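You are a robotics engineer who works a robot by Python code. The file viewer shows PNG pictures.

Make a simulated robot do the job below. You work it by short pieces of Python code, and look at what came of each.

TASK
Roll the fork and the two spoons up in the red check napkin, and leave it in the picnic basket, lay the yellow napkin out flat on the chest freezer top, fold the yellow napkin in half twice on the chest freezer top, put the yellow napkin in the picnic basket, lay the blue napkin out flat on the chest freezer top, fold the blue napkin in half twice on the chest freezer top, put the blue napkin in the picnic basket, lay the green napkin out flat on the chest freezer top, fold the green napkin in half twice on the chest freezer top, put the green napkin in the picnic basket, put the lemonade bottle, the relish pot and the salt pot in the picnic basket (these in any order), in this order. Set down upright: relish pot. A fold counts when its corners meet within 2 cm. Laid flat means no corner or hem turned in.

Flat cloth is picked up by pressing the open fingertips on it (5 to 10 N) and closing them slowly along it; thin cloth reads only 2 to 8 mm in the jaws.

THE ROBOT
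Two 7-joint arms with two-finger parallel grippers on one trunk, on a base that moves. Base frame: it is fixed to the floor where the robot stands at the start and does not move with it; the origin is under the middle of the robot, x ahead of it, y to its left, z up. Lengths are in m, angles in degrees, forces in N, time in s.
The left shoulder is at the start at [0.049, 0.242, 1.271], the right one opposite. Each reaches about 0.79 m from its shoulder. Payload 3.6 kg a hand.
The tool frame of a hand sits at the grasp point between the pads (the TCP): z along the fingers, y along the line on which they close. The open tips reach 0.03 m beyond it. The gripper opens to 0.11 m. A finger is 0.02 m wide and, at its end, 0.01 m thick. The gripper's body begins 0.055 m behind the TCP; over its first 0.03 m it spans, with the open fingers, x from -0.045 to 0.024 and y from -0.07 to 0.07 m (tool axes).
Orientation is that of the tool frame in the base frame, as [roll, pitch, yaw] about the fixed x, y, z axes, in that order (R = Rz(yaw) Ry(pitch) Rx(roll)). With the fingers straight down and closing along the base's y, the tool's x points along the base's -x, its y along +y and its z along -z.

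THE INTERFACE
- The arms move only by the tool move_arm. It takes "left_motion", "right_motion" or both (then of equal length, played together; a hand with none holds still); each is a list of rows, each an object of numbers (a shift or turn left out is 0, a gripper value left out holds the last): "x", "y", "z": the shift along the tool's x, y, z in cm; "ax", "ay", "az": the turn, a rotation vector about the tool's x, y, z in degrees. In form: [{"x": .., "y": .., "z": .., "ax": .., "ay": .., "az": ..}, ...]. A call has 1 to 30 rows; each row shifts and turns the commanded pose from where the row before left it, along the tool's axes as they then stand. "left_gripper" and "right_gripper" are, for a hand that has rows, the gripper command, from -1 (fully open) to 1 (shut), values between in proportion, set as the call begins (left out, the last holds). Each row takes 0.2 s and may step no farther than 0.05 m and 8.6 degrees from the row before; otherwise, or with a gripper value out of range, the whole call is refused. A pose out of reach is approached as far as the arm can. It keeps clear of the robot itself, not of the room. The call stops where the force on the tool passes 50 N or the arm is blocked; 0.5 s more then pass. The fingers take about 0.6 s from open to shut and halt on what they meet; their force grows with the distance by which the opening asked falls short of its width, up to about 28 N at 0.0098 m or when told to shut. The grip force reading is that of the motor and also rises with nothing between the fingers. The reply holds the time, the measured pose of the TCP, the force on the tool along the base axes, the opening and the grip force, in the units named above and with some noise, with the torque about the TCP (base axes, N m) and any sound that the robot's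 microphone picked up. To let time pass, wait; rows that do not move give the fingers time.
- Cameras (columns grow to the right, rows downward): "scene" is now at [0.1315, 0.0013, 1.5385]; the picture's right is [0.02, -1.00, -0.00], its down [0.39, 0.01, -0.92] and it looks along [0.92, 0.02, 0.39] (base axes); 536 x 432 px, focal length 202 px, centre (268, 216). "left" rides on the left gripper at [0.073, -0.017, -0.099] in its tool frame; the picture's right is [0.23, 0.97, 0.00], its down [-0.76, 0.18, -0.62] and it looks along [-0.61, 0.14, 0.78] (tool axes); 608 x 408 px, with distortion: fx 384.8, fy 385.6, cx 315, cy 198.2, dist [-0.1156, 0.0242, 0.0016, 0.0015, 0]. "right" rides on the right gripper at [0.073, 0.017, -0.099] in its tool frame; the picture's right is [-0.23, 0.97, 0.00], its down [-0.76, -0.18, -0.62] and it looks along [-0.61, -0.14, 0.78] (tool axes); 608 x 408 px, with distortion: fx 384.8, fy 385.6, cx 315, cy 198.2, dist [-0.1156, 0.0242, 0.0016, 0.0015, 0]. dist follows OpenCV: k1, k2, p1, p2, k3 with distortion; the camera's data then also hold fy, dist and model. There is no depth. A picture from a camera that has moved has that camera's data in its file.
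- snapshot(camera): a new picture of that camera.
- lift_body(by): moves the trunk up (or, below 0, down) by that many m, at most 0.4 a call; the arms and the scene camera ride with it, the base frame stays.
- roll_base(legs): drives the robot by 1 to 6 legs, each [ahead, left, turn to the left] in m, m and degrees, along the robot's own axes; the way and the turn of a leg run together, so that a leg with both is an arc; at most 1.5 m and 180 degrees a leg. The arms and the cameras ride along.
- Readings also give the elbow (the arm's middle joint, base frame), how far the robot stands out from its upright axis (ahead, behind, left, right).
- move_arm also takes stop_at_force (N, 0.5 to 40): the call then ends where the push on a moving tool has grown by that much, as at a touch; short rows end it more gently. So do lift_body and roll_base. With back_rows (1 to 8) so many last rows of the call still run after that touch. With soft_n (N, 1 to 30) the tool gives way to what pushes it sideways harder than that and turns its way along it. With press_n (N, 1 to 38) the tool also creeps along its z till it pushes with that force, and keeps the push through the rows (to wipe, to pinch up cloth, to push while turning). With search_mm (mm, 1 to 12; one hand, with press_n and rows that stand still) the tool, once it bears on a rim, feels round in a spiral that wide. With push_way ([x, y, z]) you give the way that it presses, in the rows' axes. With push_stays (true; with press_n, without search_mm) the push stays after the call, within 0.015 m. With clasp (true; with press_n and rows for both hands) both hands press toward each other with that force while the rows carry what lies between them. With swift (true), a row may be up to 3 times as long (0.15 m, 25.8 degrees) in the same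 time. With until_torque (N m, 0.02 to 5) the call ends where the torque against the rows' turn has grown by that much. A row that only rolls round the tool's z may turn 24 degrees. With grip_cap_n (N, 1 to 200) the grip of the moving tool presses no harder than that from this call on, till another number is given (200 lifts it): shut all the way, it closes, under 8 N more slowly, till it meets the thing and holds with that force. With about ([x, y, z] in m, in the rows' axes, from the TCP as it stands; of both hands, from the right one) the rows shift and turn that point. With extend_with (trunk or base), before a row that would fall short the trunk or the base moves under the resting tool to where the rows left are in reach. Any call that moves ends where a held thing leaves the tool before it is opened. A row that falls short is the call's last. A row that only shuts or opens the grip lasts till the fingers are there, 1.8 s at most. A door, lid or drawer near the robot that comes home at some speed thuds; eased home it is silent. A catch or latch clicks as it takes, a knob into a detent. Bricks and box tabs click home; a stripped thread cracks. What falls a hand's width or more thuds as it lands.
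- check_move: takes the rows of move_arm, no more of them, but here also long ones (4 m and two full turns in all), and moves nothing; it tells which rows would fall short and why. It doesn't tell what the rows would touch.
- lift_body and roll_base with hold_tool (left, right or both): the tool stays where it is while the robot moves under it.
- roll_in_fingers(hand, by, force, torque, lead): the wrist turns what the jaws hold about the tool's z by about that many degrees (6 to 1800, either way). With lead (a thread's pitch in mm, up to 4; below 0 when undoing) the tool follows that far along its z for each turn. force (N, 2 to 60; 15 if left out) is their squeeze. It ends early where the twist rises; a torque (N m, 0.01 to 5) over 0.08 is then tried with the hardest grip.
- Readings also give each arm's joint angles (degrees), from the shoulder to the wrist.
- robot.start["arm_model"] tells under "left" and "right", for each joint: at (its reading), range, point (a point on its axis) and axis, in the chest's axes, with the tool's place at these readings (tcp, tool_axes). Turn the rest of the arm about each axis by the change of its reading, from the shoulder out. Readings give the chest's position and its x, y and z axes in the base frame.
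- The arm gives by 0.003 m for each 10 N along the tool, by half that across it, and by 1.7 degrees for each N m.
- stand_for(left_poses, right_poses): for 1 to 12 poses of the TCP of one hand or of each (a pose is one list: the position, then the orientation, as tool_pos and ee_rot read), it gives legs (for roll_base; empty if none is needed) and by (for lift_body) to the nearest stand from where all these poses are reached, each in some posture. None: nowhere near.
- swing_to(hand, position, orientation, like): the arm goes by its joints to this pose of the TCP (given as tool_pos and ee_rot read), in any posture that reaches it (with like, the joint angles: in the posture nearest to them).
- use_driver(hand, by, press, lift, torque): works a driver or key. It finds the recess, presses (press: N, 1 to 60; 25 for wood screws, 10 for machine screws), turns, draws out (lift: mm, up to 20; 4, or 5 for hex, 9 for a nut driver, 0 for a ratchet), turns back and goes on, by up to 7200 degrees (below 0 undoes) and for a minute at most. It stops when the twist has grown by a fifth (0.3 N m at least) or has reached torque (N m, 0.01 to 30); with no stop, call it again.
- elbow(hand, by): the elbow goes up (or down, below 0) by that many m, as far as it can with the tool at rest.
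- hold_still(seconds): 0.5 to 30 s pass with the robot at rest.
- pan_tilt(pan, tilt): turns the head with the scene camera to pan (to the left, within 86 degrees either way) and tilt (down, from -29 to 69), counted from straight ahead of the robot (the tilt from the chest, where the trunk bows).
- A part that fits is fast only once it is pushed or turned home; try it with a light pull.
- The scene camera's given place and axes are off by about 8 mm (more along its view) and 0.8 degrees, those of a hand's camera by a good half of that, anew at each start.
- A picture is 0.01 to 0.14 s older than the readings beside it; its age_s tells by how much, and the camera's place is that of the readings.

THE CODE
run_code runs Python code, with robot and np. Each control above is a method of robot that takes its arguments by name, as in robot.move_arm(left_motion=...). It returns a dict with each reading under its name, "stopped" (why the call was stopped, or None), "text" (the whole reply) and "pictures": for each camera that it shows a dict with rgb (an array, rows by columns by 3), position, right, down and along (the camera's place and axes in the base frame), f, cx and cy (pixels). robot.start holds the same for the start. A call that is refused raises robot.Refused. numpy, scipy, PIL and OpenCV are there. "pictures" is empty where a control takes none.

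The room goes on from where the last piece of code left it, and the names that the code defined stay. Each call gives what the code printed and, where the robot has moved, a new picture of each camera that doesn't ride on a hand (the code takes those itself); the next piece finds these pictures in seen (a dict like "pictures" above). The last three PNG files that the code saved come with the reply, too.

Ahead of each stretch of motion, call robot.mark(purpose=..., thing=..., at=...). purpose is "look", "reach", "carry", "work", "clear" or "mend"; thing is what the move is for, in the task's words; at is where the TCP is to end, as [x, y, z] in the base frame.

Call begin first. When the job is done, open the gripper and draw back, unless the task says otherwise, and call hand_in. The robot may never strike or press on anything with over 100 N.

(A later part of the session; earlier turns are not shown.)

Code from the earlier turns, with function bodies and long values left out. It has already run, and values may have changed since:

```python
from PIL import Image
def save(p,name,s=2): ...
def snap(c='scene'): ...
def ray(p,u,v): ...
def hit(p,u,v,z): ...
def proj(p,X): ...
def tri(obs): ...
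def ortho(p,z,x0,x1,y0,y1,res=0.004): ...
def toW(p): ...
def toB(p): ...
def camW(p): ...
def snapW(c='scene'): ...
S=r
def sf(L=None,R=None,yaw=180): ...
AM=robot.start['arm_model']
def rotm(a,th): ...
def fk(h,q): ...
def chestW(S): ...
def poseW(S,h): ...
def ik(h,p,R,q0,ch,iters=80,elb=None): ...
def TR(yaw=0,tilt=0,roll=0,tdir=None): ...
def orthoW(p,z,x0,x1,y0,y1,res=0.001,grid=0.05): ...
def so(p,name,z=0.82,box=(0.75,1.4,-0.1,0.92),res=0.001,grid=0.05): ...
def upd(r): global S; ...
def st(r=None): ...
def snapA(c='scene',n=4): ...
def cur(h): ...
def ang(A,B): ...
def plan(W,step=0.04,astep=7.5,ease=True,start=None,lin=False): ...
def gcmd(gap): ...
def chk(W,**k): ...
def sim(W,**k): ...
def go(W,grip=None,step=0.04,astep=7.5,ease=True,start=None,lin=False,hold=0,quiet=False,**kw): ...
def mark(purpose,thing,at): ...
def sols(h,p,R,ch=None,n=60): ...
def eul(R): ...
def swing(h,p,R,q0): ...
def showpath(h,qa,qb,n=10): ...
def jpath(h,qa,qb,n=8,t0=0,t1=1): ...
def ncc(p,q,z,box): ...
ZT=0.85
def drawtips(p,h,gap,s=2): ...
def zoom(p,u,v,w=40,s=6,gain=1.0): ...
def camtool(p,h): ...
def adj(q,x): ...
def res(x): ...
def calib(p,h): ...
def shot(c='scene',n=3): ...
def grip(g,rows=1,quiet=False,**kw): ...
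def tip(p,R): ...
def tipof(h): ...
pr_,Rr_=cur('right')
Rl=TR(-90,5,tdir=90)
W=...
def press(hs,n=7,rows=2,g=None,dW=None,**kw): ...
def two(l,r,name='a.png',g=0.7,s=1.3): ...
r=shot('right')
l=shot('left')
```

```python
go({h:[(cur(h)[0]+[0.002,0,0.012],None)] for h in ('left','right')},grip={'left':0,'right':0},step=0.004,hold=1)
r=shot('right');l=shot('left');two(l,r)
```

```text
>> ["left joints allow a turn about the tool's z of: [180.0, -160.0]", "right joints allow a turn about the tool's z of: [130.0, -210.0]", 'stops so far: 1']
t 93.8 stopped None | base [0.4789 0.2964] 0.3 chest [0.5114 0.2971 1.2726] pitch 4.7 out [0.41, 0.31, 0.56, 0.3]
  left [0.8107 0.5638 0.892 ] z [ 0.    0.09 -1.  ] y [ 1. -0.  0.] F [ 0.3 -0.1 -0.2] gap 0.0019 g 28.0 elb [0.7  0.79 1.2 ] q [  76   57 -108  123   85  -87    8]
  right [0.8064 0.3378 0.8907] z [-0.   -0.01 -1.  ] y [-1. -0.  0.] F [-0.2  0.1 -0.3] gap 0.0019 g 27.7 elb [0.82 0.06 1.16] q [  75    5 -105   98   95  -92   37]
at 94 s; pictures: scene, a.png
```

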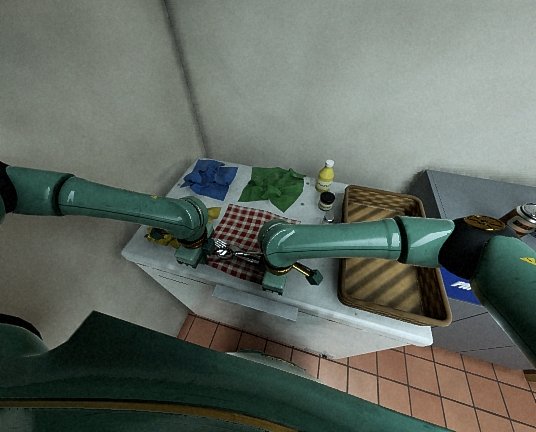

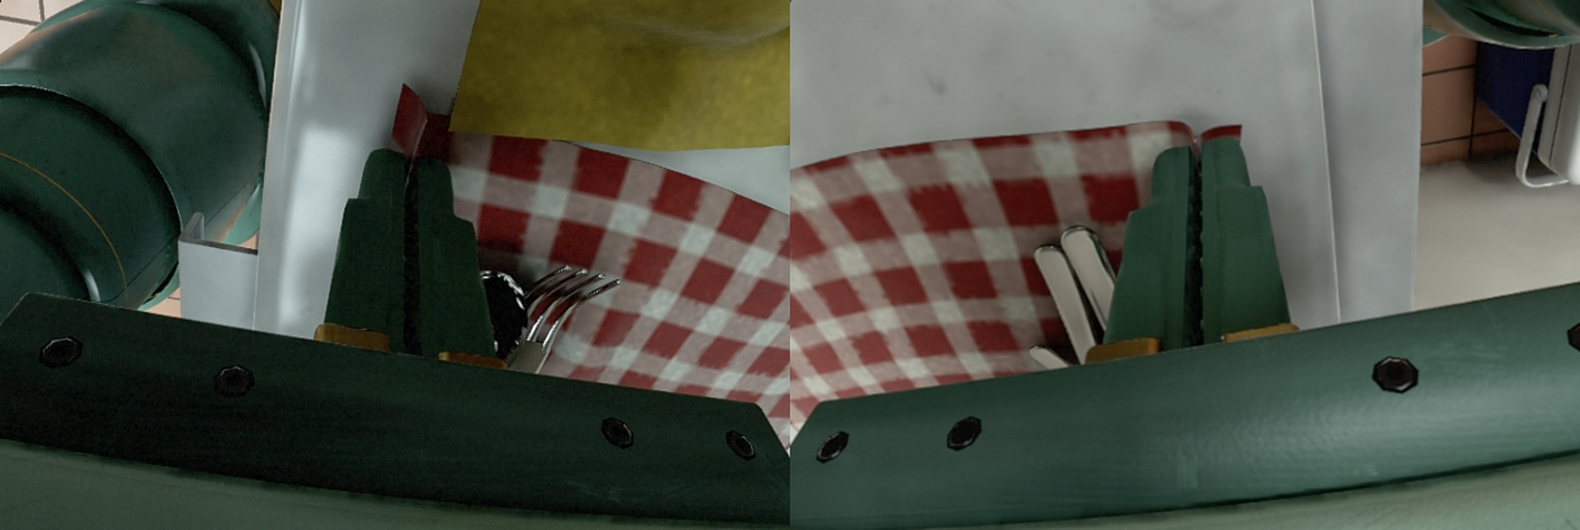

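```python
def RL(t,side=5): return rotm([0,-1,0],np.radians(t))@TR(-90,side,tdir=90)   # t>0: fingers point +X
def RR(t,side=0): return rotm([0,-1,0],np.radians(t))@TR(90,side,tdir=-90)
pts=[(0.006,0.880,-8),(0.03,0.895,-22),(0.052,0.892,-34)]
W={'left':[(tip((0.81+dx,0.565,z),RL(t)),RL(t)) for dx,z,t in pts],'right':[(tip((0.807+dx,0.338,z),RR(t)),RR(t)) for dx,z,t in pts]}
sim(W); t=chk(W)
mark('work','red check napkin',W['right'][-1][0])
if 'every' in t: go(W,step=0.012,astep=5)
r=shot('right');l=shot('left');two(l,r)
def zs(box=(180,190,330,310),name='b.png',s=7):
    q=shot('scene',5); im=Image.fromarray((255*(q['rgb']/255.)**0.8).astype(np.uint8)).crop(box); im.resize((im.width*s,im.height*s),Image.LANCZOS).save(name); return q
q=zs()
```

```text
left err 0.0 q [  83.   37. -109.   80.  141. -111.  -14.] elb [0.79 0.71 1.21]
right err 0.0001 q [  74.   -5.  -96.   52.  142. -113.    4.] elb [0.82 0.11 1.16]
rows 6 | every row is in reach
  >> ["left joints allow a turn about the tool's z of: [190.0, -210.0]", "right joints allow a turn about the tool's z of: [180.0, -200.0]", 'stops so far: 1']
t 96.1 stopped None | base [0.4789 0.2964] 0.3 chest [0.5114 0.297  1.2726] pitch 4.7 out [0.56, 0.31, 0.48, 0.3]
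  left [0.8788 0.5617 0.9173] z [-0.55  0.09 -0.83] y [ 0.83  0.   -0.55] F [ 0.2 -0.3  0.4] gap 0.0019 g 28.1 elb [0.78 0.71 1.21] q [  83   37 -108   81  140 -112  -14]
  right [0.8758 0.3374 0.917 ] z [-0.55  0.   -0.83] y [-0.83  0.    0.55] F [ 0.1  0.1 -0.7] gap 0.0019 g 28.3 elb [0.82 0.11 1.16] q [  74   -4  -95   53  141 -113    4]
at 96 s; pictures: scene, a.png, b.png
```

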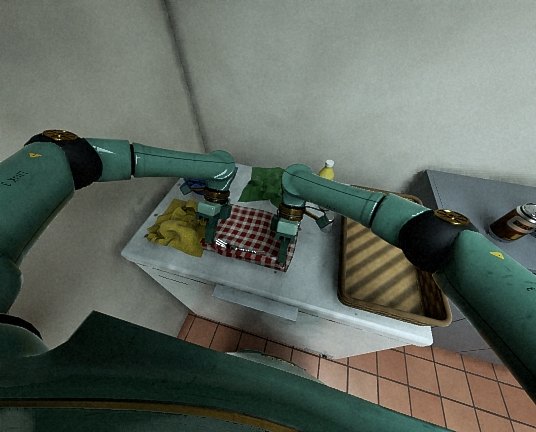

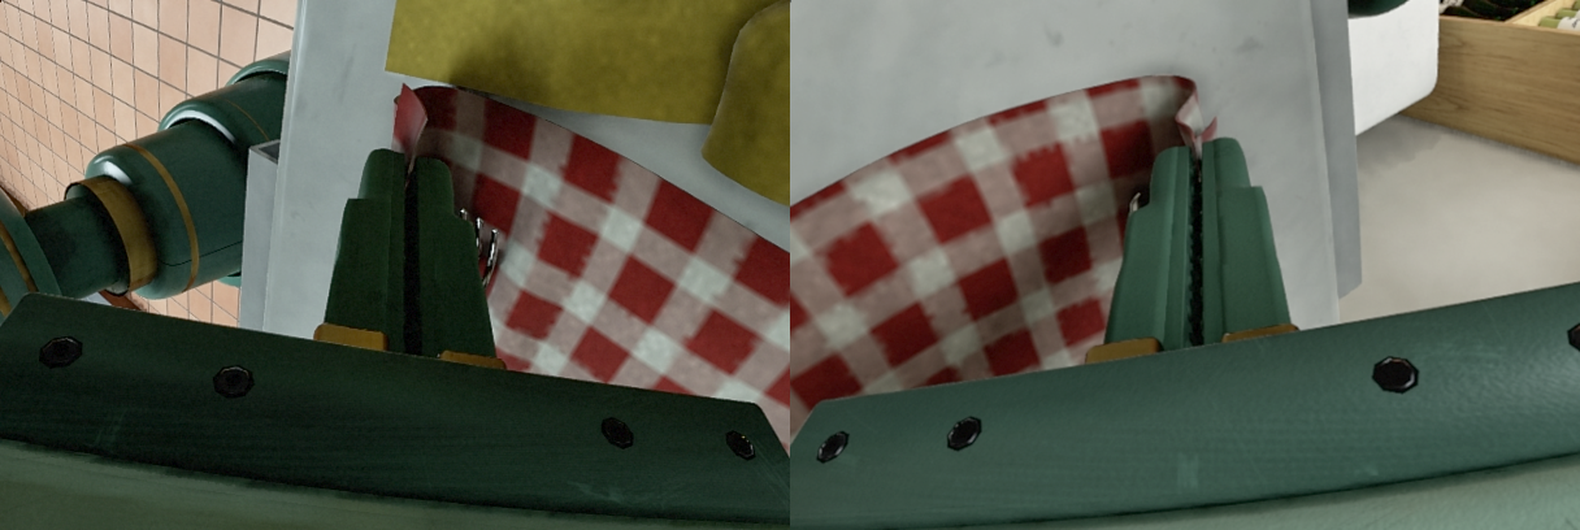

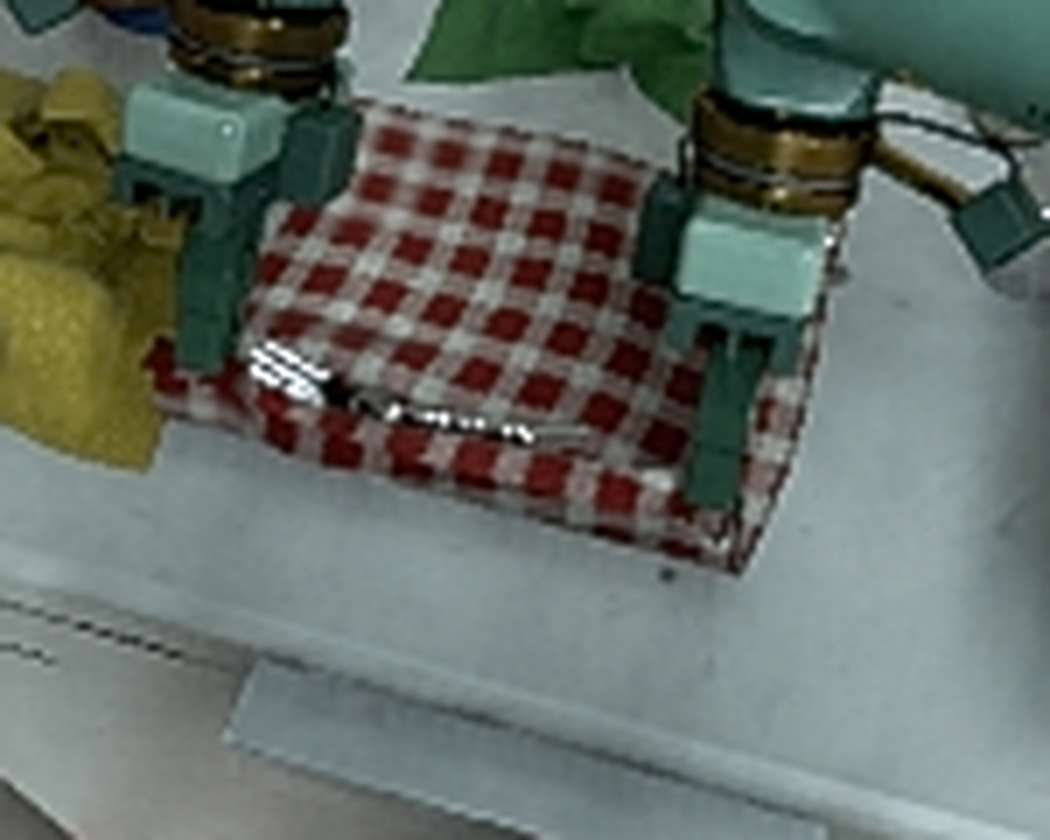

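```python
pts=[(0.072,0.888,-40),(0.088,0.874,-42)]
W={'left':[(tip((0.81+dx,0.566,z),RL(t)),RL(t)) for dx,z,t in pts],'right':[(tip((0.807+dx,0.336,z),RR(t)),RR(t)) for dx,z,t in pts]}
sim(W); t=chk(W)
mark('work','red check napkin',W['right'][-1][0])
if 'every' in t: go(W,step=0.012,astep=5)
r=shot('right');l=shot('left');two(l,r)
q=zs(); so(q,'c.png',ZT+0.01,(0.74,1.1,0.28,0.66),0.0005)
```

```text
left err 0.0001 q [  78.   23. -110.   51.  153. -125.  -23.] elb [0.81 0.64 1.18]
right err 0.0294 q [  70.  -21.  -84.    6.  142. -132.  -11.] elb [0.8  0.17 1.15]
rows 2 | right hand would fall short: row 2 (row 2: the arm is stretched; short by 0.02 m and 2.0 degrees; the last pose is in reach with the trunk moved by -0.15 m; with extend_with the robot looks for a place from which the rows are in reach)
at 96 s; pictures: scene, a.png, b.png, c.png
```

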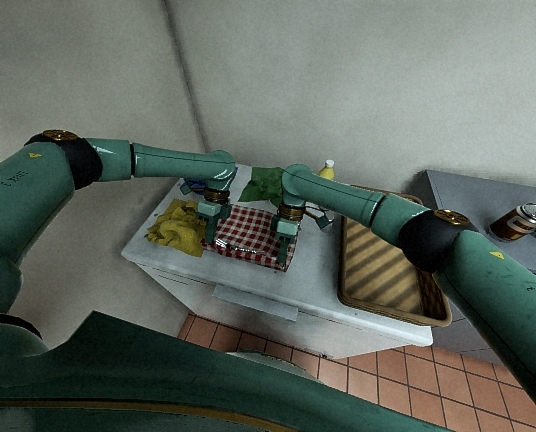

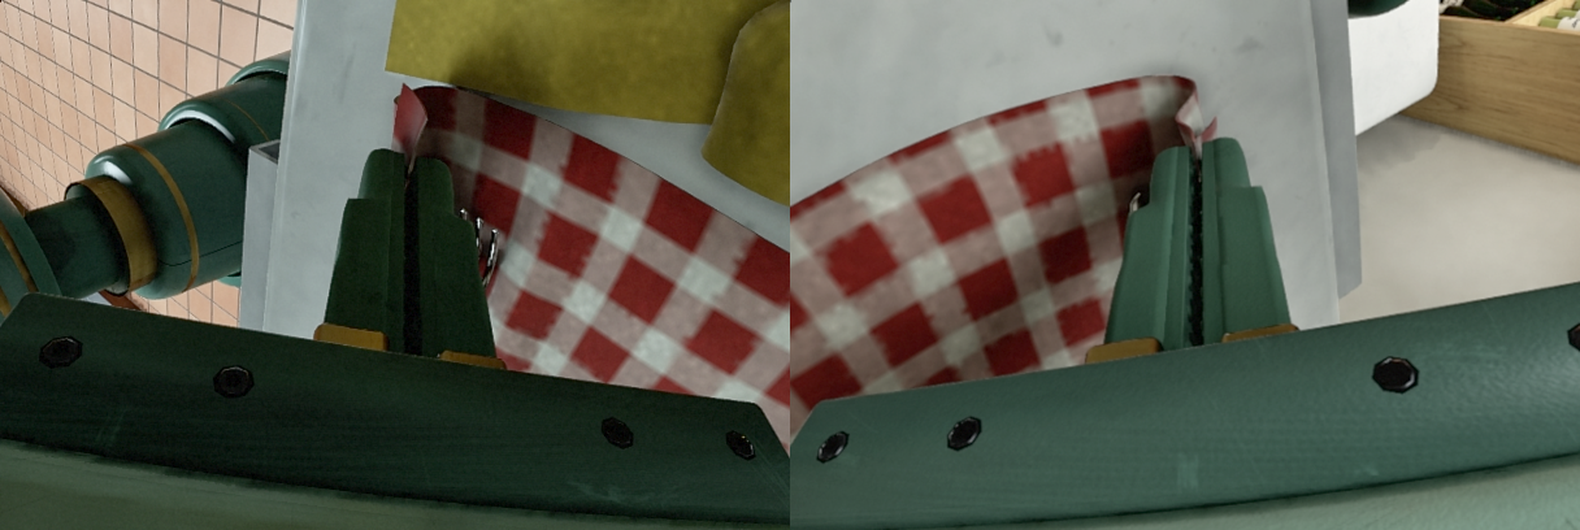

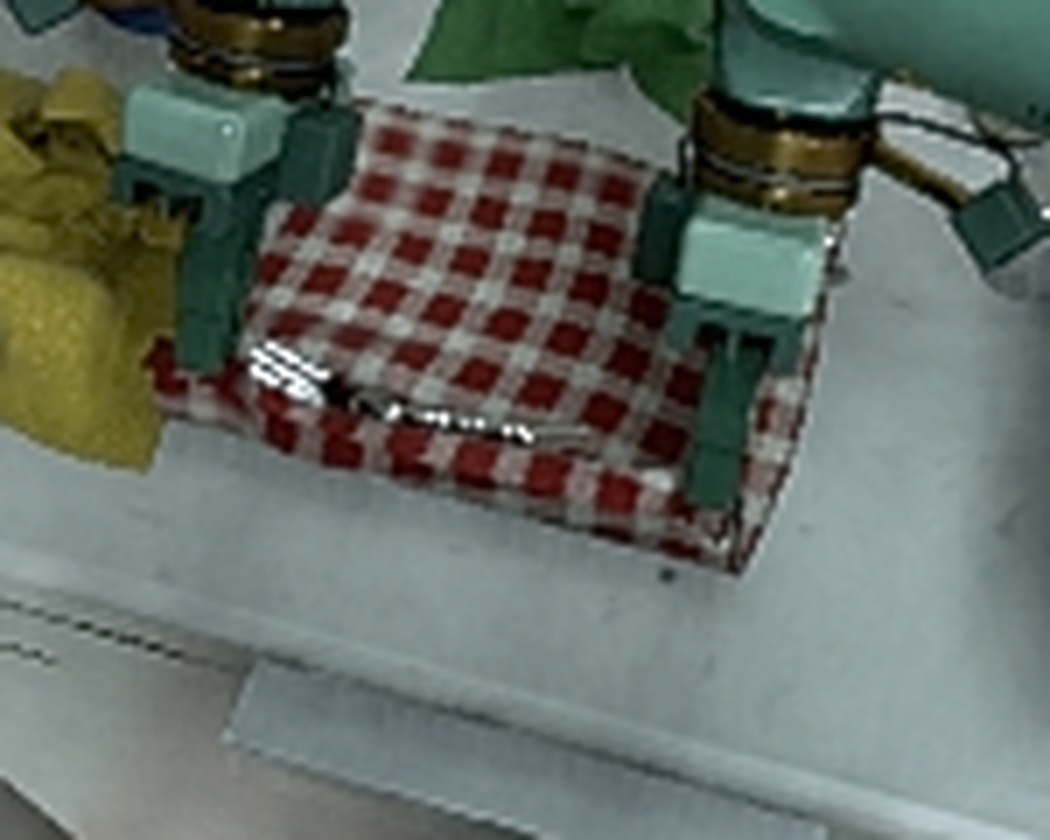

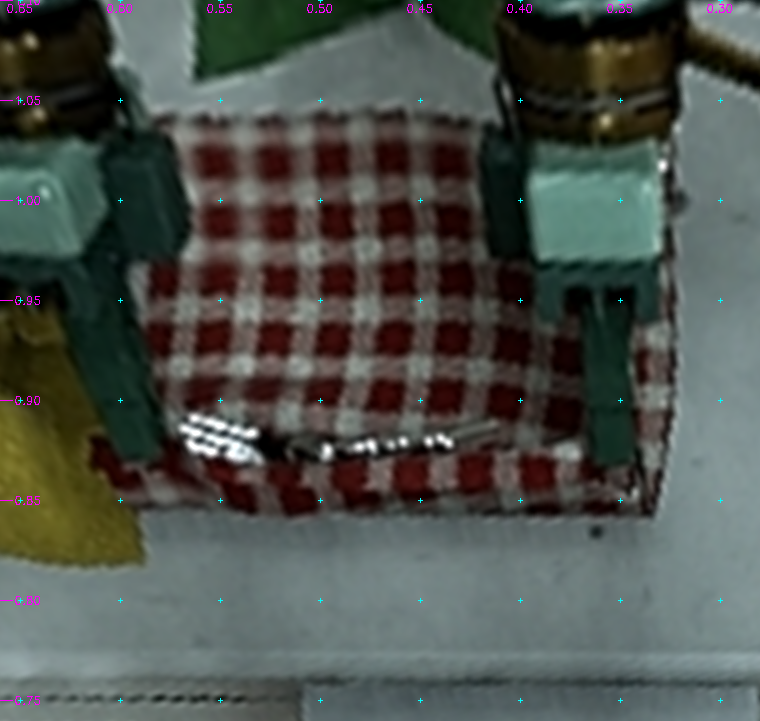

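```python
upd(robot.lift_body(by=-0.10,hold_tool='both')); st(); print(S['trunk travel left (down, up)'])
W={'left':[(tip((0.81+dx,0.566,z),RL(t)),RL(t)) for dx,z,t in pts],'right':[(tip((0.807+dx,0.336,z),RR(t)),RR(t)) for dx,z,t in pts]}
sim(W); t=chk(W)
```

```text
t 98.3 stopped None | base [0.4788 0.2964] 0.3 chest [0.5393 0.2973 1.1743] pitch 9.2 out [0.56, 0.31, 0.52, 0.3]
  left [0.8789 0.5629 0.917 ] z [-0.56  0.08 -0.83] y [ 0.83  0.   -0.56] F [0.3 0.2 0. ] gap 0.0019 g 28.2 elb [0.79 0.74 1.17] q [ 101   45 -111   98  152 -119   -2]
  right [0.876  0.3374 0.9173] z [-0.56  0.   -0.83] y [-0.83  0.    0.56] F [ 0.1  0.2 -0.6] gap 0.0019 g 28.2 elb [0.87 0.07 1.11] q [  89    3  -94   74  152 -115   20]
[-0.286, 0.477]
left err 0.0024 q [  97.   35. -113.   77.  162. -129.   -7.] elb [0.83 0.7  1.15]
right err 0.0002 q [  85.   -6.  -92.   47.  162. -131.   14.] elb [0.86 0.12 1.09]
rows 2 | every row is in reach
at 98 s; pictures: scene
```

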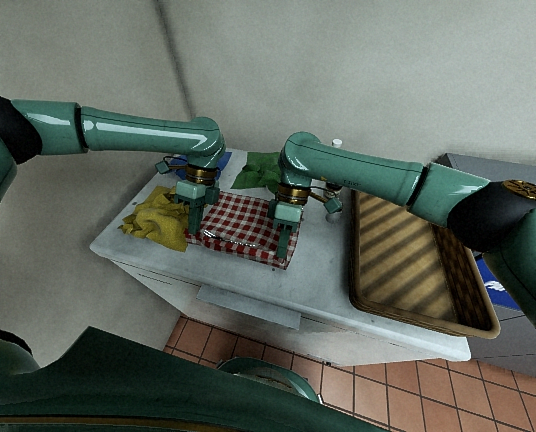

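```python
pts=[(0.072,0.888,-36),(0.088,0.873,-38)]
W={'left':[(tip((0.81+dx,0.567,z),RL(t)),RL(t)) for dx,z,t in pts],'right':[(tip((0.807+dx,0.335,z),RR(t)),RR(t)) for dx,z,t in pts]}
go(W,step=0.012,astep=5)
r=shot('right');l=shot('left');two(l,r)
q=zs((170,180,320,300))
```

```text
>> ["left joints allow a turn about the tool's z of: [190.0, -200.0]", "right joints allow a turn about the tool's z of: [160.0, -210.0]", 'stops so far: 1']
t 99.8 stopped None | base [0.4789 0.2964] 0.2 chest [0.5392 0.2972 1.1742] pitch 9.2 out [0.6, 0.31, 0.48, 0.3]
  left [0.9165 0.5642 0.8966] z [-0.61  0.09 -0.78] y [ 0.79 -0.   -0.62] F [0.3 0.1 0. ] gap 0.0019 g 28.3 elb [0.82 0.71 1.15] q [  98   37 -112   82  157 -124   -8]
  right [0.9133 0.3353 0.8966] z [-0.61 -0.01 -0.79] y [-0.79 -0.    0.61] F [ 0.1  0.6 -0.5] gap 0.0019 g 27.8 elb [0.86 0.11 1.1 ] q [  87   -3  -94   55  157 -124   13]
at 100 s; pictures: scene, a.png, b.png
```

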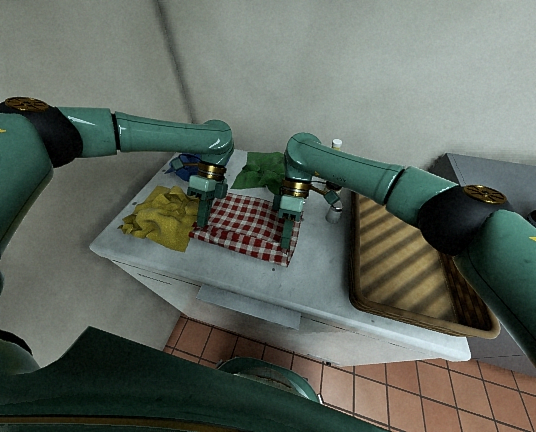

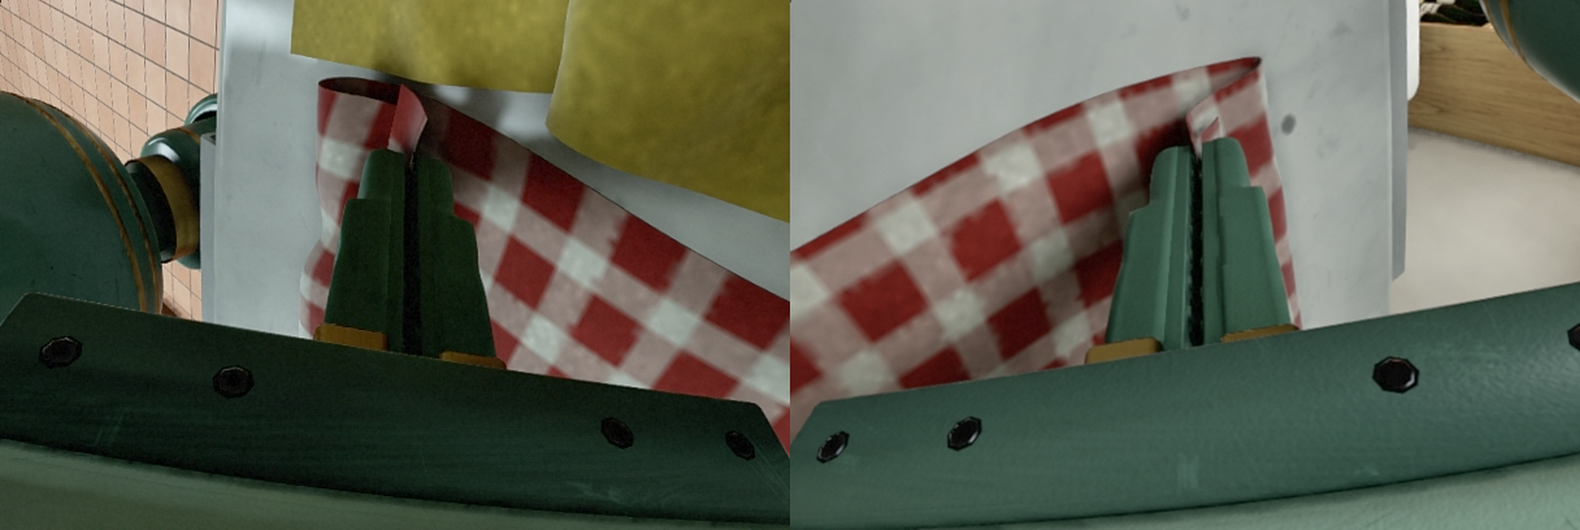

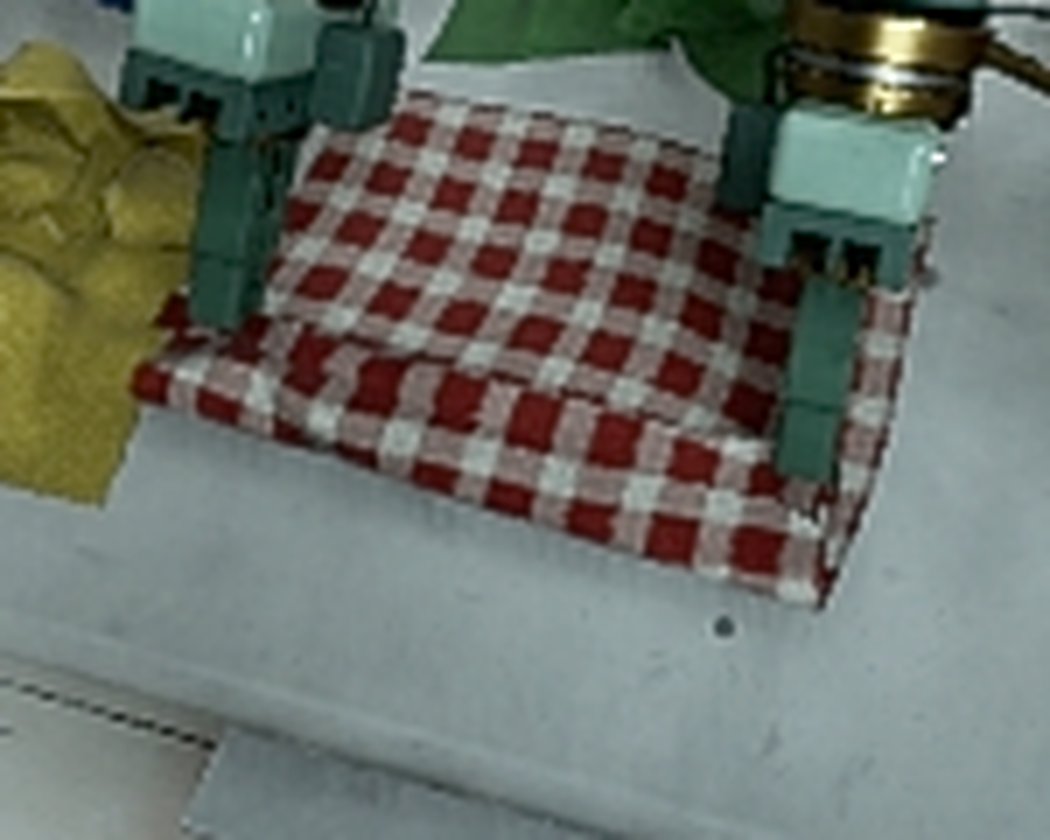

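```python
mark('clear','red check napkin',(0.95,0.335,0.92))
grip({'left':0.016,'right':0.016},quiet=True)
W={'left':[(tip((0.93,0.567,0.888),RL(-34)),RL(-34)),(tip((1.015,0.565,0.90),RL(0,0)),RL(0,0))],'right':[(tip((0.927,0.335,0.888),RR(-34)),RR(-34)),(tip((1.01,0.335,0.90),RR(0)),RR(0))]}
sim(W); t=chk(W)
mark('reach','red check napkin',(1.02,0.335,0.882))
if 'every' in t: go(W,step=0.025,grip={'left':0.028,'right':0.028})
r=shot('right');l=shot('left')
Image.fromarray(np.concatenate([orthoW(l,ZT+0.002,0.82,1.12,0.40,0.66,0.0005,0.02),orthoW(r,ZT+0.002,0.82,1.12,0.25,0.51,0.0005,0.02)],1)).save('a.png')
q=zs((170,180,320,300))
```

```text
left err 0.0 q [ 97.  46. -96.  91. 119. -99. -15.] elb [0.79 0.75 1.16]
right err 0.0 q [  95.    1.  -93.   67.  119. -103.    9.] elb [0.87 0.08 1.15]
rows 7 | every row is in reach
  >> ["left joints allow a turn about the tool's z of: [170.0, -200.0]", "right joints allow a turn about the tool's z of: [190.0, -190.0]", 'stops so far: 1']
t 103.1 stopped None | base [0.4789 0.2964] 0.3 chest [0.5396 0.2974 1.1737] pitch 9.2 out [0.59, 0.31, 0.51, 0.3]
  left [1.0136 0.5638 0.9302] z [-0.  0. -1.] y [ 1.   -0.01 -0.  ] F [ 0.1  0.  -0.4] gap 0.0277 g 0.0 elb [0.79 0.75 1.16] q [  97   46  -96   92  119 -100  -14]
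  right [1.0106 0.3345 0.9307] z [ 0.    0.01 -1.  ] y [-1.  0. -0.] F [-0.3 -0.  -0.2] gap 0.0277 g 0.1 elb [0.87 0.08 1.13] q [  92    2  -88   68  116 -107   11]
at 103 s; pictures: scene, a.png, b.png
```

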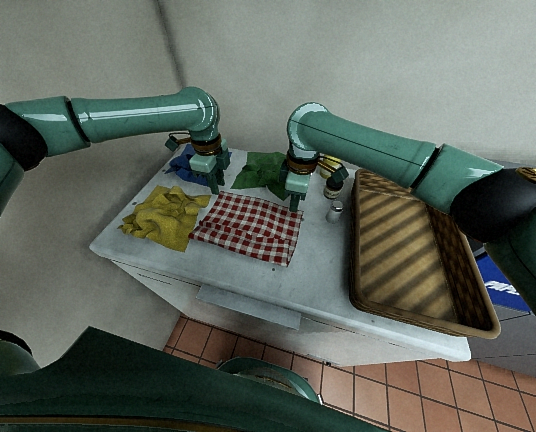

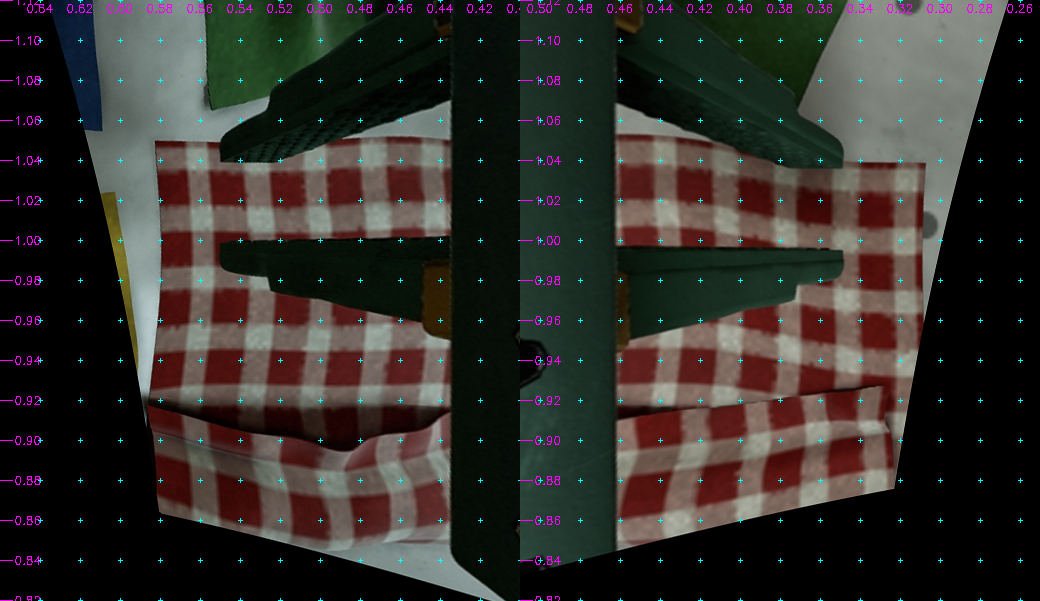

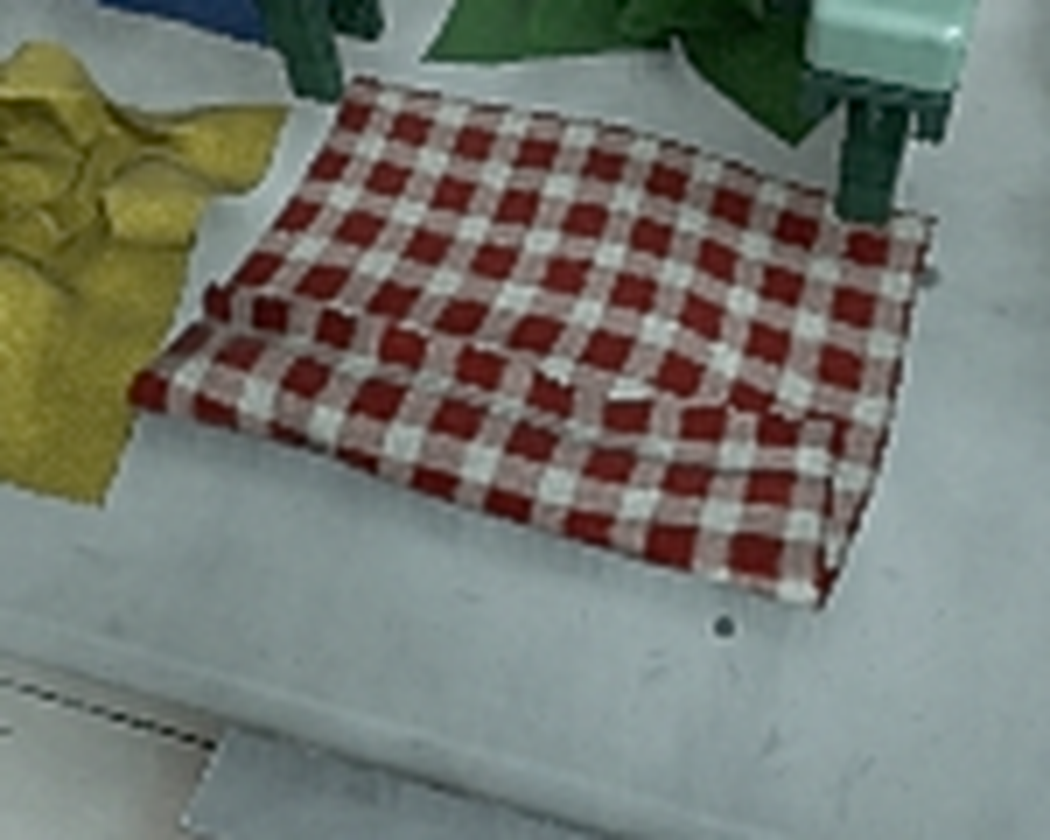

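```python
def pinch(T,gap=0.028,n=6.5,mid=0.014):
    """T: {hand:(xy,R)}"""
    go({h:[(tip((*xy,0.872),R),R),(tip((*xy,0.855+(0.001 if h=='left' else 0)),R),R)] for h,(xy,R) in T.items()},grip={h:gap for h in T},step=0.018,quiet=True)
    press(list(T),n,rows=3)
    if mid: press(list(T),n,rows=1,g=mid)
    press(list(T),n,rows=1,g=0.0)
pinch({'left':((1.030,0.563),RL(0,0)),'right':((1.019,0.326),RR(0))})
r=shot('right');l=shot('left');two(l,r)
```

```text
>> ["left joints allow a turn about the tool's z of: [160.0, -210.0]", "right joints allow a turn about the tool's z of: [190.0, -180.0]", 'stops so far: 1']
press [('left', array([1.0305, 0.5624, 0.8537]), array([-0.1,  0.9,  7.8]), 0.0277, 0.1), ('right', array([1.0185, 0.3255, 0.8512]), array([ 1. , -0.3,  8. ]), 0.0277, 0.1)] None 105.5
press [('left', array([1.0303, 0.5624, 0.8537]), array([-0.1, -0.7,  6.6]), 0.0143, 0.2), ('right', array([1.0183, 0.3257, 0.8512]), array([-0.3,  1.1,  7. ]), 0.0139, 0.0)] None 110.6
press [('left', array([1.0306, 0.5622, 0.8537]), array([-0.1,  0.4,  6.7]), 0.0019, 28.2), ('right', array([1.0182, 0.3257, 0.8512]), array([-0.4,  1.2,  6.7]), 0.0073, 9.5)] None 115.8
at 116 s; pictures: scene, a.png
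```

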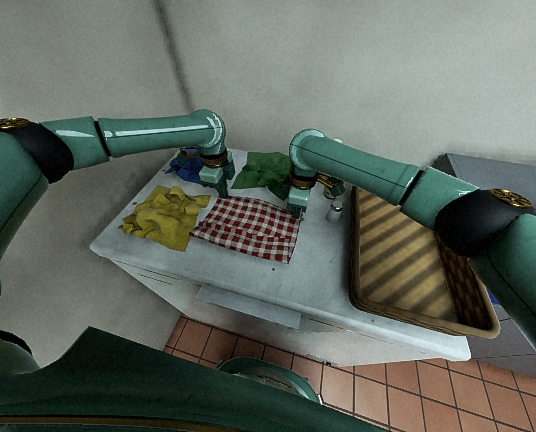

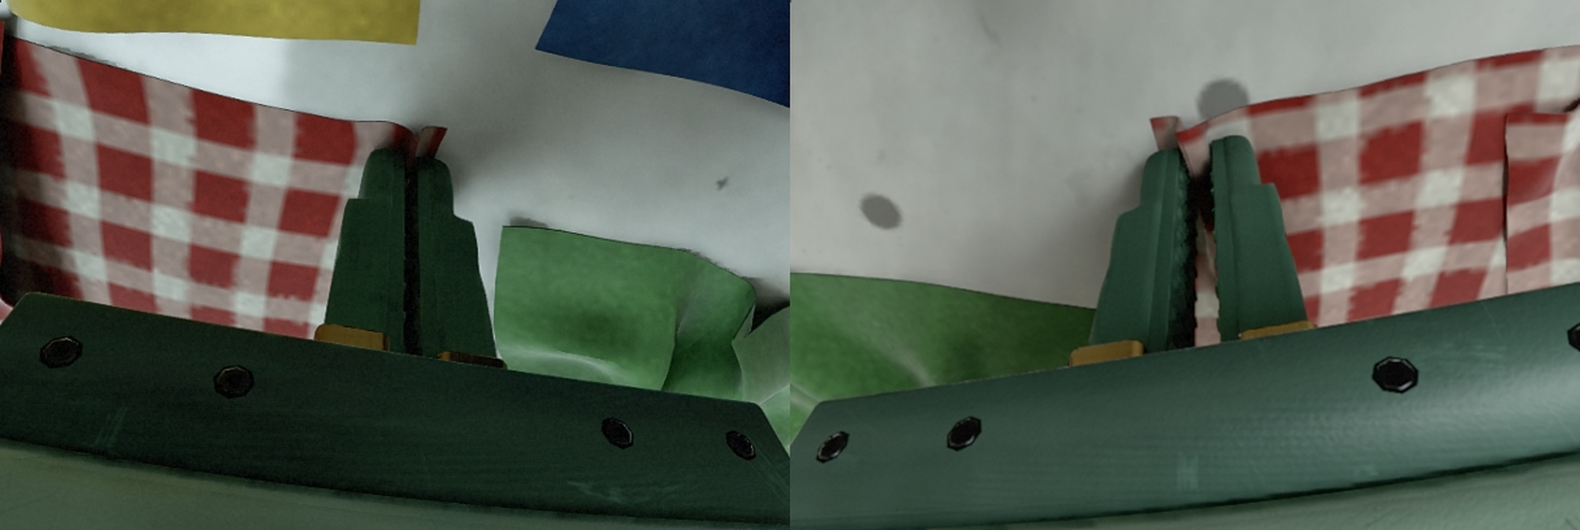

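```python
def simv(W,**k):
    rows,poses=plan(W,**k); res={}
    for h in W:
        q=np.array(S[h+'_joint angles']); worst=0; E=[];Q=[]
        for p,R in poses[h][1:]:
            q,e,pts=ik(h,p,R,q,chestW(S)); worst=max(worst,e); E.append(pts[3]);Q.append(q)
        E=np.array(E);Q=np.array(Q); rg=np.array(AM[h]['range']); mg=np.minimum(Q-rg[:,0],rg[:,1]-Q).min(0)
        print(h,'err',round(worst,4),'q',q.round(),'elb',pts[3].round(2),'maxY %.3f minZ %.3f'%(E[:,1].max(),E[:,2].min()),'margin j%d %.0f'%(mg.argmin()+1,mg.min()))
        res[h]=(worst,E[:,1].max())
    return res
for xe,t,sd in [(0.82,10,10),(0.82,0,15),(0.86,15,10),(0.86,15,15),(0.86,25,18)]:
    pts=[(1.0,0.91,0),(xe+0.08,0.945,t/2),(xe,0.868,t)]
    W={'left':[(tip((x+0.005,0.563,z),RL(tt,sd*(i+1)/3)),RL(tt,sd*(i+1)/3)) for i,(x,z,tt) in enumerate(pts)],'right':[(tip((x,0.326,z),RR(tt)),RR(tt)) for x,z,tt in pts]}
    print(xe,t,sd); simv(W)
```

```text
0.82 10 10
left err 0.0039 q [  96.   61. -109.  142.   93. -105.   29.] elb [0.73 0.8  1.15] maxY 0.800 minZ 1.141 margin j4 2
right err 0.0 q [  93.    6. -102.  118.  102. -104.   57.] elb [0.87 0.05 1.13] maxY 0.078 minZ 1.110 margin j2 25
0.82 0 15
left err 0.0 q [ 100.   54. -112.  135.  108. -109.   28.] elb [0.76 0.78 1.16] maxY 0.779 minZ 1.141 margin j4 9
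right err 0.0 q [  90.    8.  -98.  112.  110. -103.   47.] elb [0.87 0.04 1.12] maxY 0.078 minZ 1.110 margin j2 25
0.86 15 10
left err 0.0 q [  95.   59. -108.  138.   88. -103.   26.] elb [0.73 0.8  1.15] maxY 0.796 minZ 1.141 margin j4 6
right err 0.0001 q [  93.    7. -102.  114.   98. -105.   54.] elb [0.87 0.05 1.13] maxY 0.078 minZ 1.111 margin j2 25
0.86 15 15
left err 0.0 q [  98.   54. -112.  137.   91. -109.   34.] elb [0.76 0.78 1.15] maxY 0.781 minZ 1.142 margin j4 7
right err 0.0001 q [  93.    7. -102.  114.   98. -105.   54.] elb [0.87 0.05 1.13] maxY 0.078 minZ 1.111 margin j2 25
0.86 25 18
left err 0.0001 q [  97.   52. -117.  142.   82. -116.   49.] elb [0.77 0.77 1.15] maxY 0.778 minZ 1.142 margin j4 2
right err 0.0001 q [  95.    4. -107.  119.   90. -108.   65.] elb [0.87 0.07 1.14] maxY 0.078 minZ 1.111 margin j2 25
at 116 s; pictures: none, as the robot has not moved
```

```python
def ease_off(hs,dz=0.006):
    upd(robot.move_arm(**{h+'_motion':[{'z':-dz*100},{'x':0.0}] for h in hs},**{h+'_gripper':1.0 for h in hs}))
    print('eased',[(h,tipof(h),S[h+'_finger_gap'],S[h+'_grip_force']) for h in hs])
ease_off(['left','right'])
def path2(pts,yl,yr,dxl=0.0):
    return {'left':[(tip((x+dxl,yl,z),RL(t,sd)),RL(t,sd)) for x,z,t,sd in pts],'right':[(tip((x,yr,z),RR(t)),RR(t)) for x,z,t,sd in pts]}
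if min(S['left_finger_gap'],S['right_finger_gap'])>0.001:
    W=path2([(1.034,0.885,3,0),(1.03,0.92,5,1),(0.955,0.948,8,6),(0.885,0.915,10,10),(0.858,0.885,10,12)],0.563,0.326,0.008)
    simv(W); t=chk(W)
    mark('work','red check napkin',W['right'][-1][0])
    if 'every' in t: go(W,step=0.02)
r=shot('right');l=shot('left');two(l,r)
q=zs((170,180,320,300))
```

```text
eased [('left', array([1.0306, 0.5628, 0.8571]), 0.0019, 27.7), ('right', array([1.0186, 0.3253, 0.855 ]), 0.0073, 9.5)]
left err 0.0 q [ 100.   57. -107.  135.  100. -107.   26.] elb [0.75 0.79 1.16] maxY 0.789 minZ 1.139 margin j4 9
right err 0.0001 q [  94.    8.  -99.  113.  105. -104.   50.] elb [0.87 0.04 1.14] maxY 0.083 minZ 1.112 margin j2 24
rows 8 | every row is in reach
  >> ["left joints allow a turn about the tool's z of: [200.0, -140.0]", "right joints allow a turn about the tool's z of: [130.0, -240.0]", 'stops so far: 1']
t 119.8 stopped None | base [0.4789 0.2964] 0.3 chest [0.5395 0.2975 1.1736] pitch 9.2 out [0.45, 0.31, 0.56, 0.32]
  left [0.861  0.5561 0.9137] z [ 0.16  0.21 -0.96] y [0.99 0.   0.17] F [ 0.3 -0.8 -0.1] gap 0.0017 g 27.9 elb [0.75 0.79 1.16] q [  98   57 -106  135  100 -108   26]
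  right [0.8525 0.327  0.9147] z [ 0.17 -0.01 -0.99] y [-0.99  0.   -0.17] F [ 0.2  1.3 -0.2] gap 0.0071 g 9.8 elb [0.87 0.05 1.14] q [  95    8 -100  113  105 -103   50]
at 120 s; pictures: scene, a.png, b.png
```

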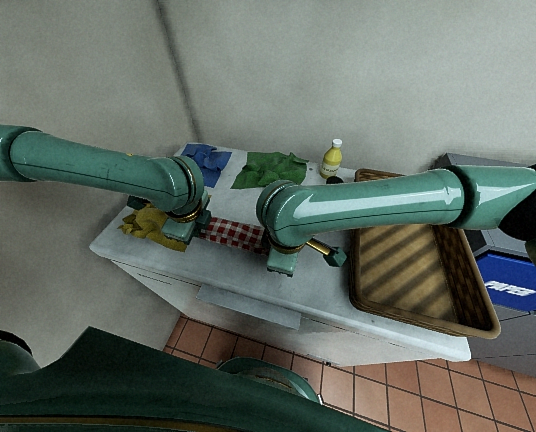

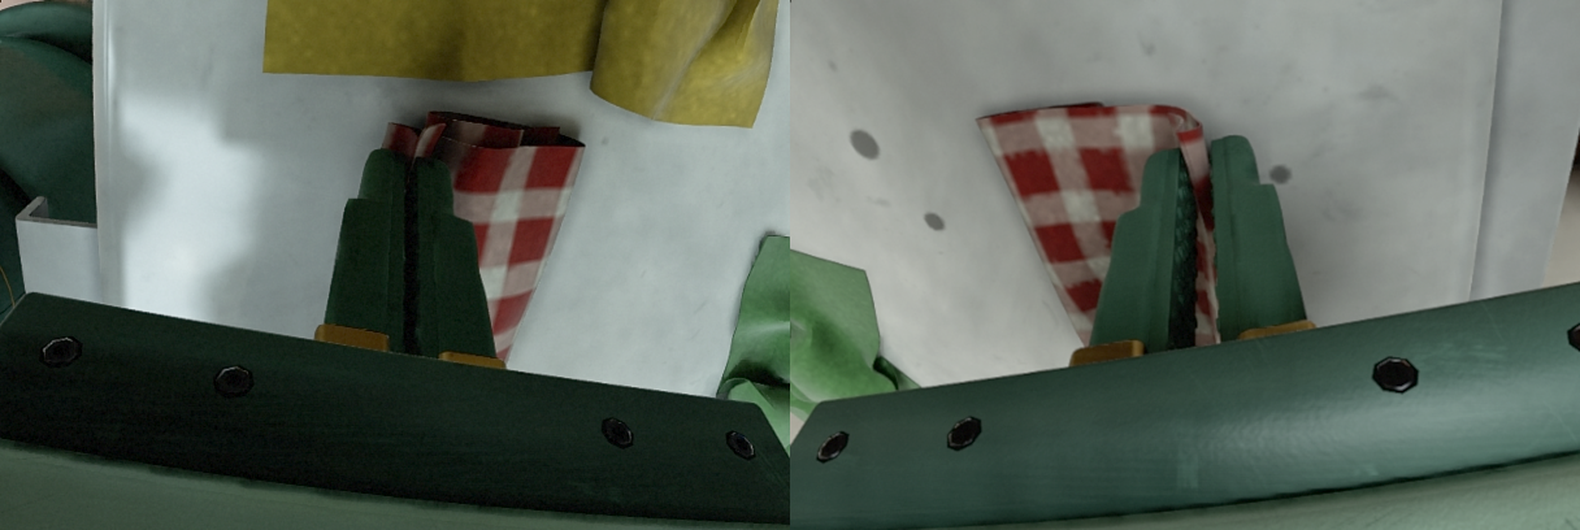

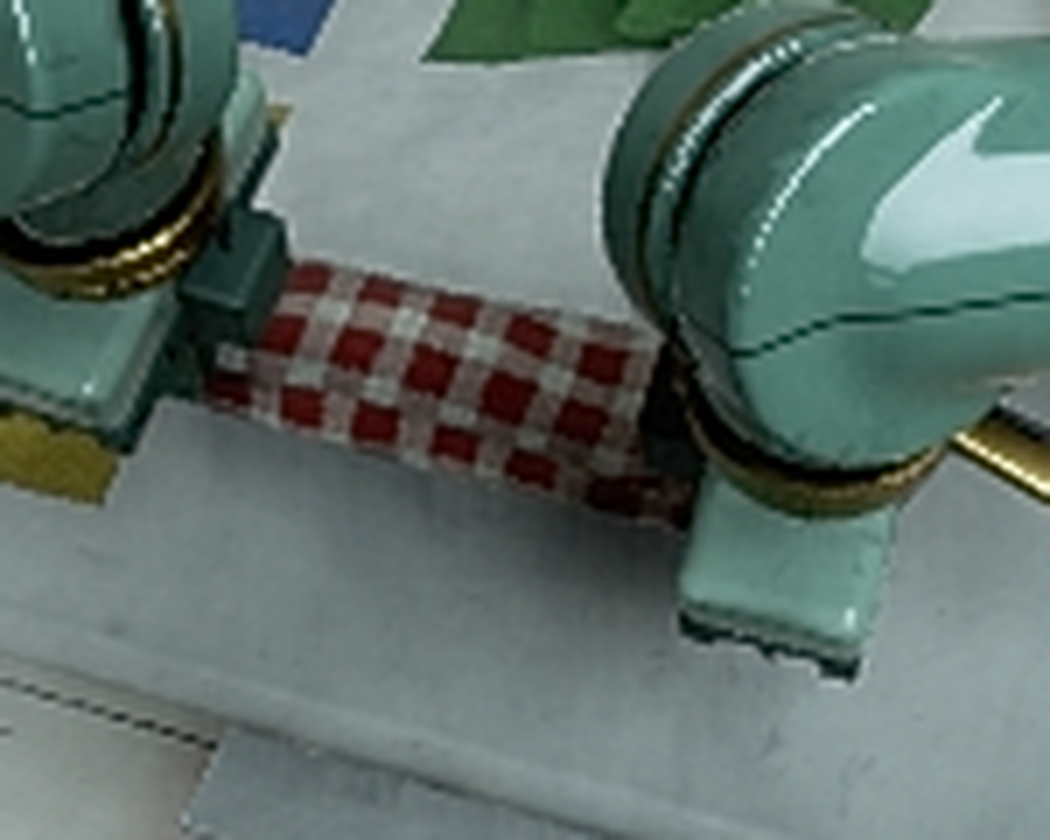

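```python
W=path2([(0.835,0.876,5,13),(0.812,0.868,0,14)],0.562,0.328,0.008)
simv(W); t=chk(W)
mark('work','red check napkin',W['right'][-1][0])
if 'every' in t: go(W,step=0.012)
r=shot('right');l=shot('left');two(l,r,'c.png')
Image.fromarray(np.concatenate([orthoW(l,ZT+0.008,0.76,1.02,0.40,0.66,0.0004,0.02),orthoW(r,ZT+0.008,0.76,1.02,0.25,0.51,0.0004,0.02)],1)).save('a.png')
q=zs((170,180,320,300))
```

```text
left err 0.0 q [  98.   55. -110.  136.  108. -110.   28.] elb [0.76 0.78 1.16] maxY 0.784 minZ 1.157 margin j4 8
right err 0.0 q [  92.    7.  -99.  113.  110. -101.   49.] elb [0.87 0.05 1.13] maxY 0.047 minZ 1.125 margin j2 30
rows 2 | every row is in reach
  >> ["left joints allow a turn about the tool's z of: [220.0, -150.0]", "right joints allow a turn about the tool's z of: [130.0, -240.0]", 'stops so far: 1']
t 121.5 stopped None | base [0.4789 0.2964] 0.3 chest [0.54   0.2975 1.1725] pitch 9.3 out [0.45, 0.31, 0.55, 0.32]
  left [0.8206 0.5548 0.8971] z [ 0.01  0.25 -0.97] y [1.   0.   0.01] F [ 0.5 -0.2 -0.3] gap 0.0017 g 28.4 elb [0.76 0.78 1.16] q [  98   55 -110  136  108 -110   29]
  right [0.813  0.3283 0.8975] z [ 0.  0. -1.] y [-1. -0. -0.] F [-0.   0.3 -0.3] gap 0.0071 g 10.0 elb [0.87 0.05 1.12] q [  91    8  -99  113  110 -102   49]
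at 122 s; pictures: scene, c.png, a.png, b.png
```

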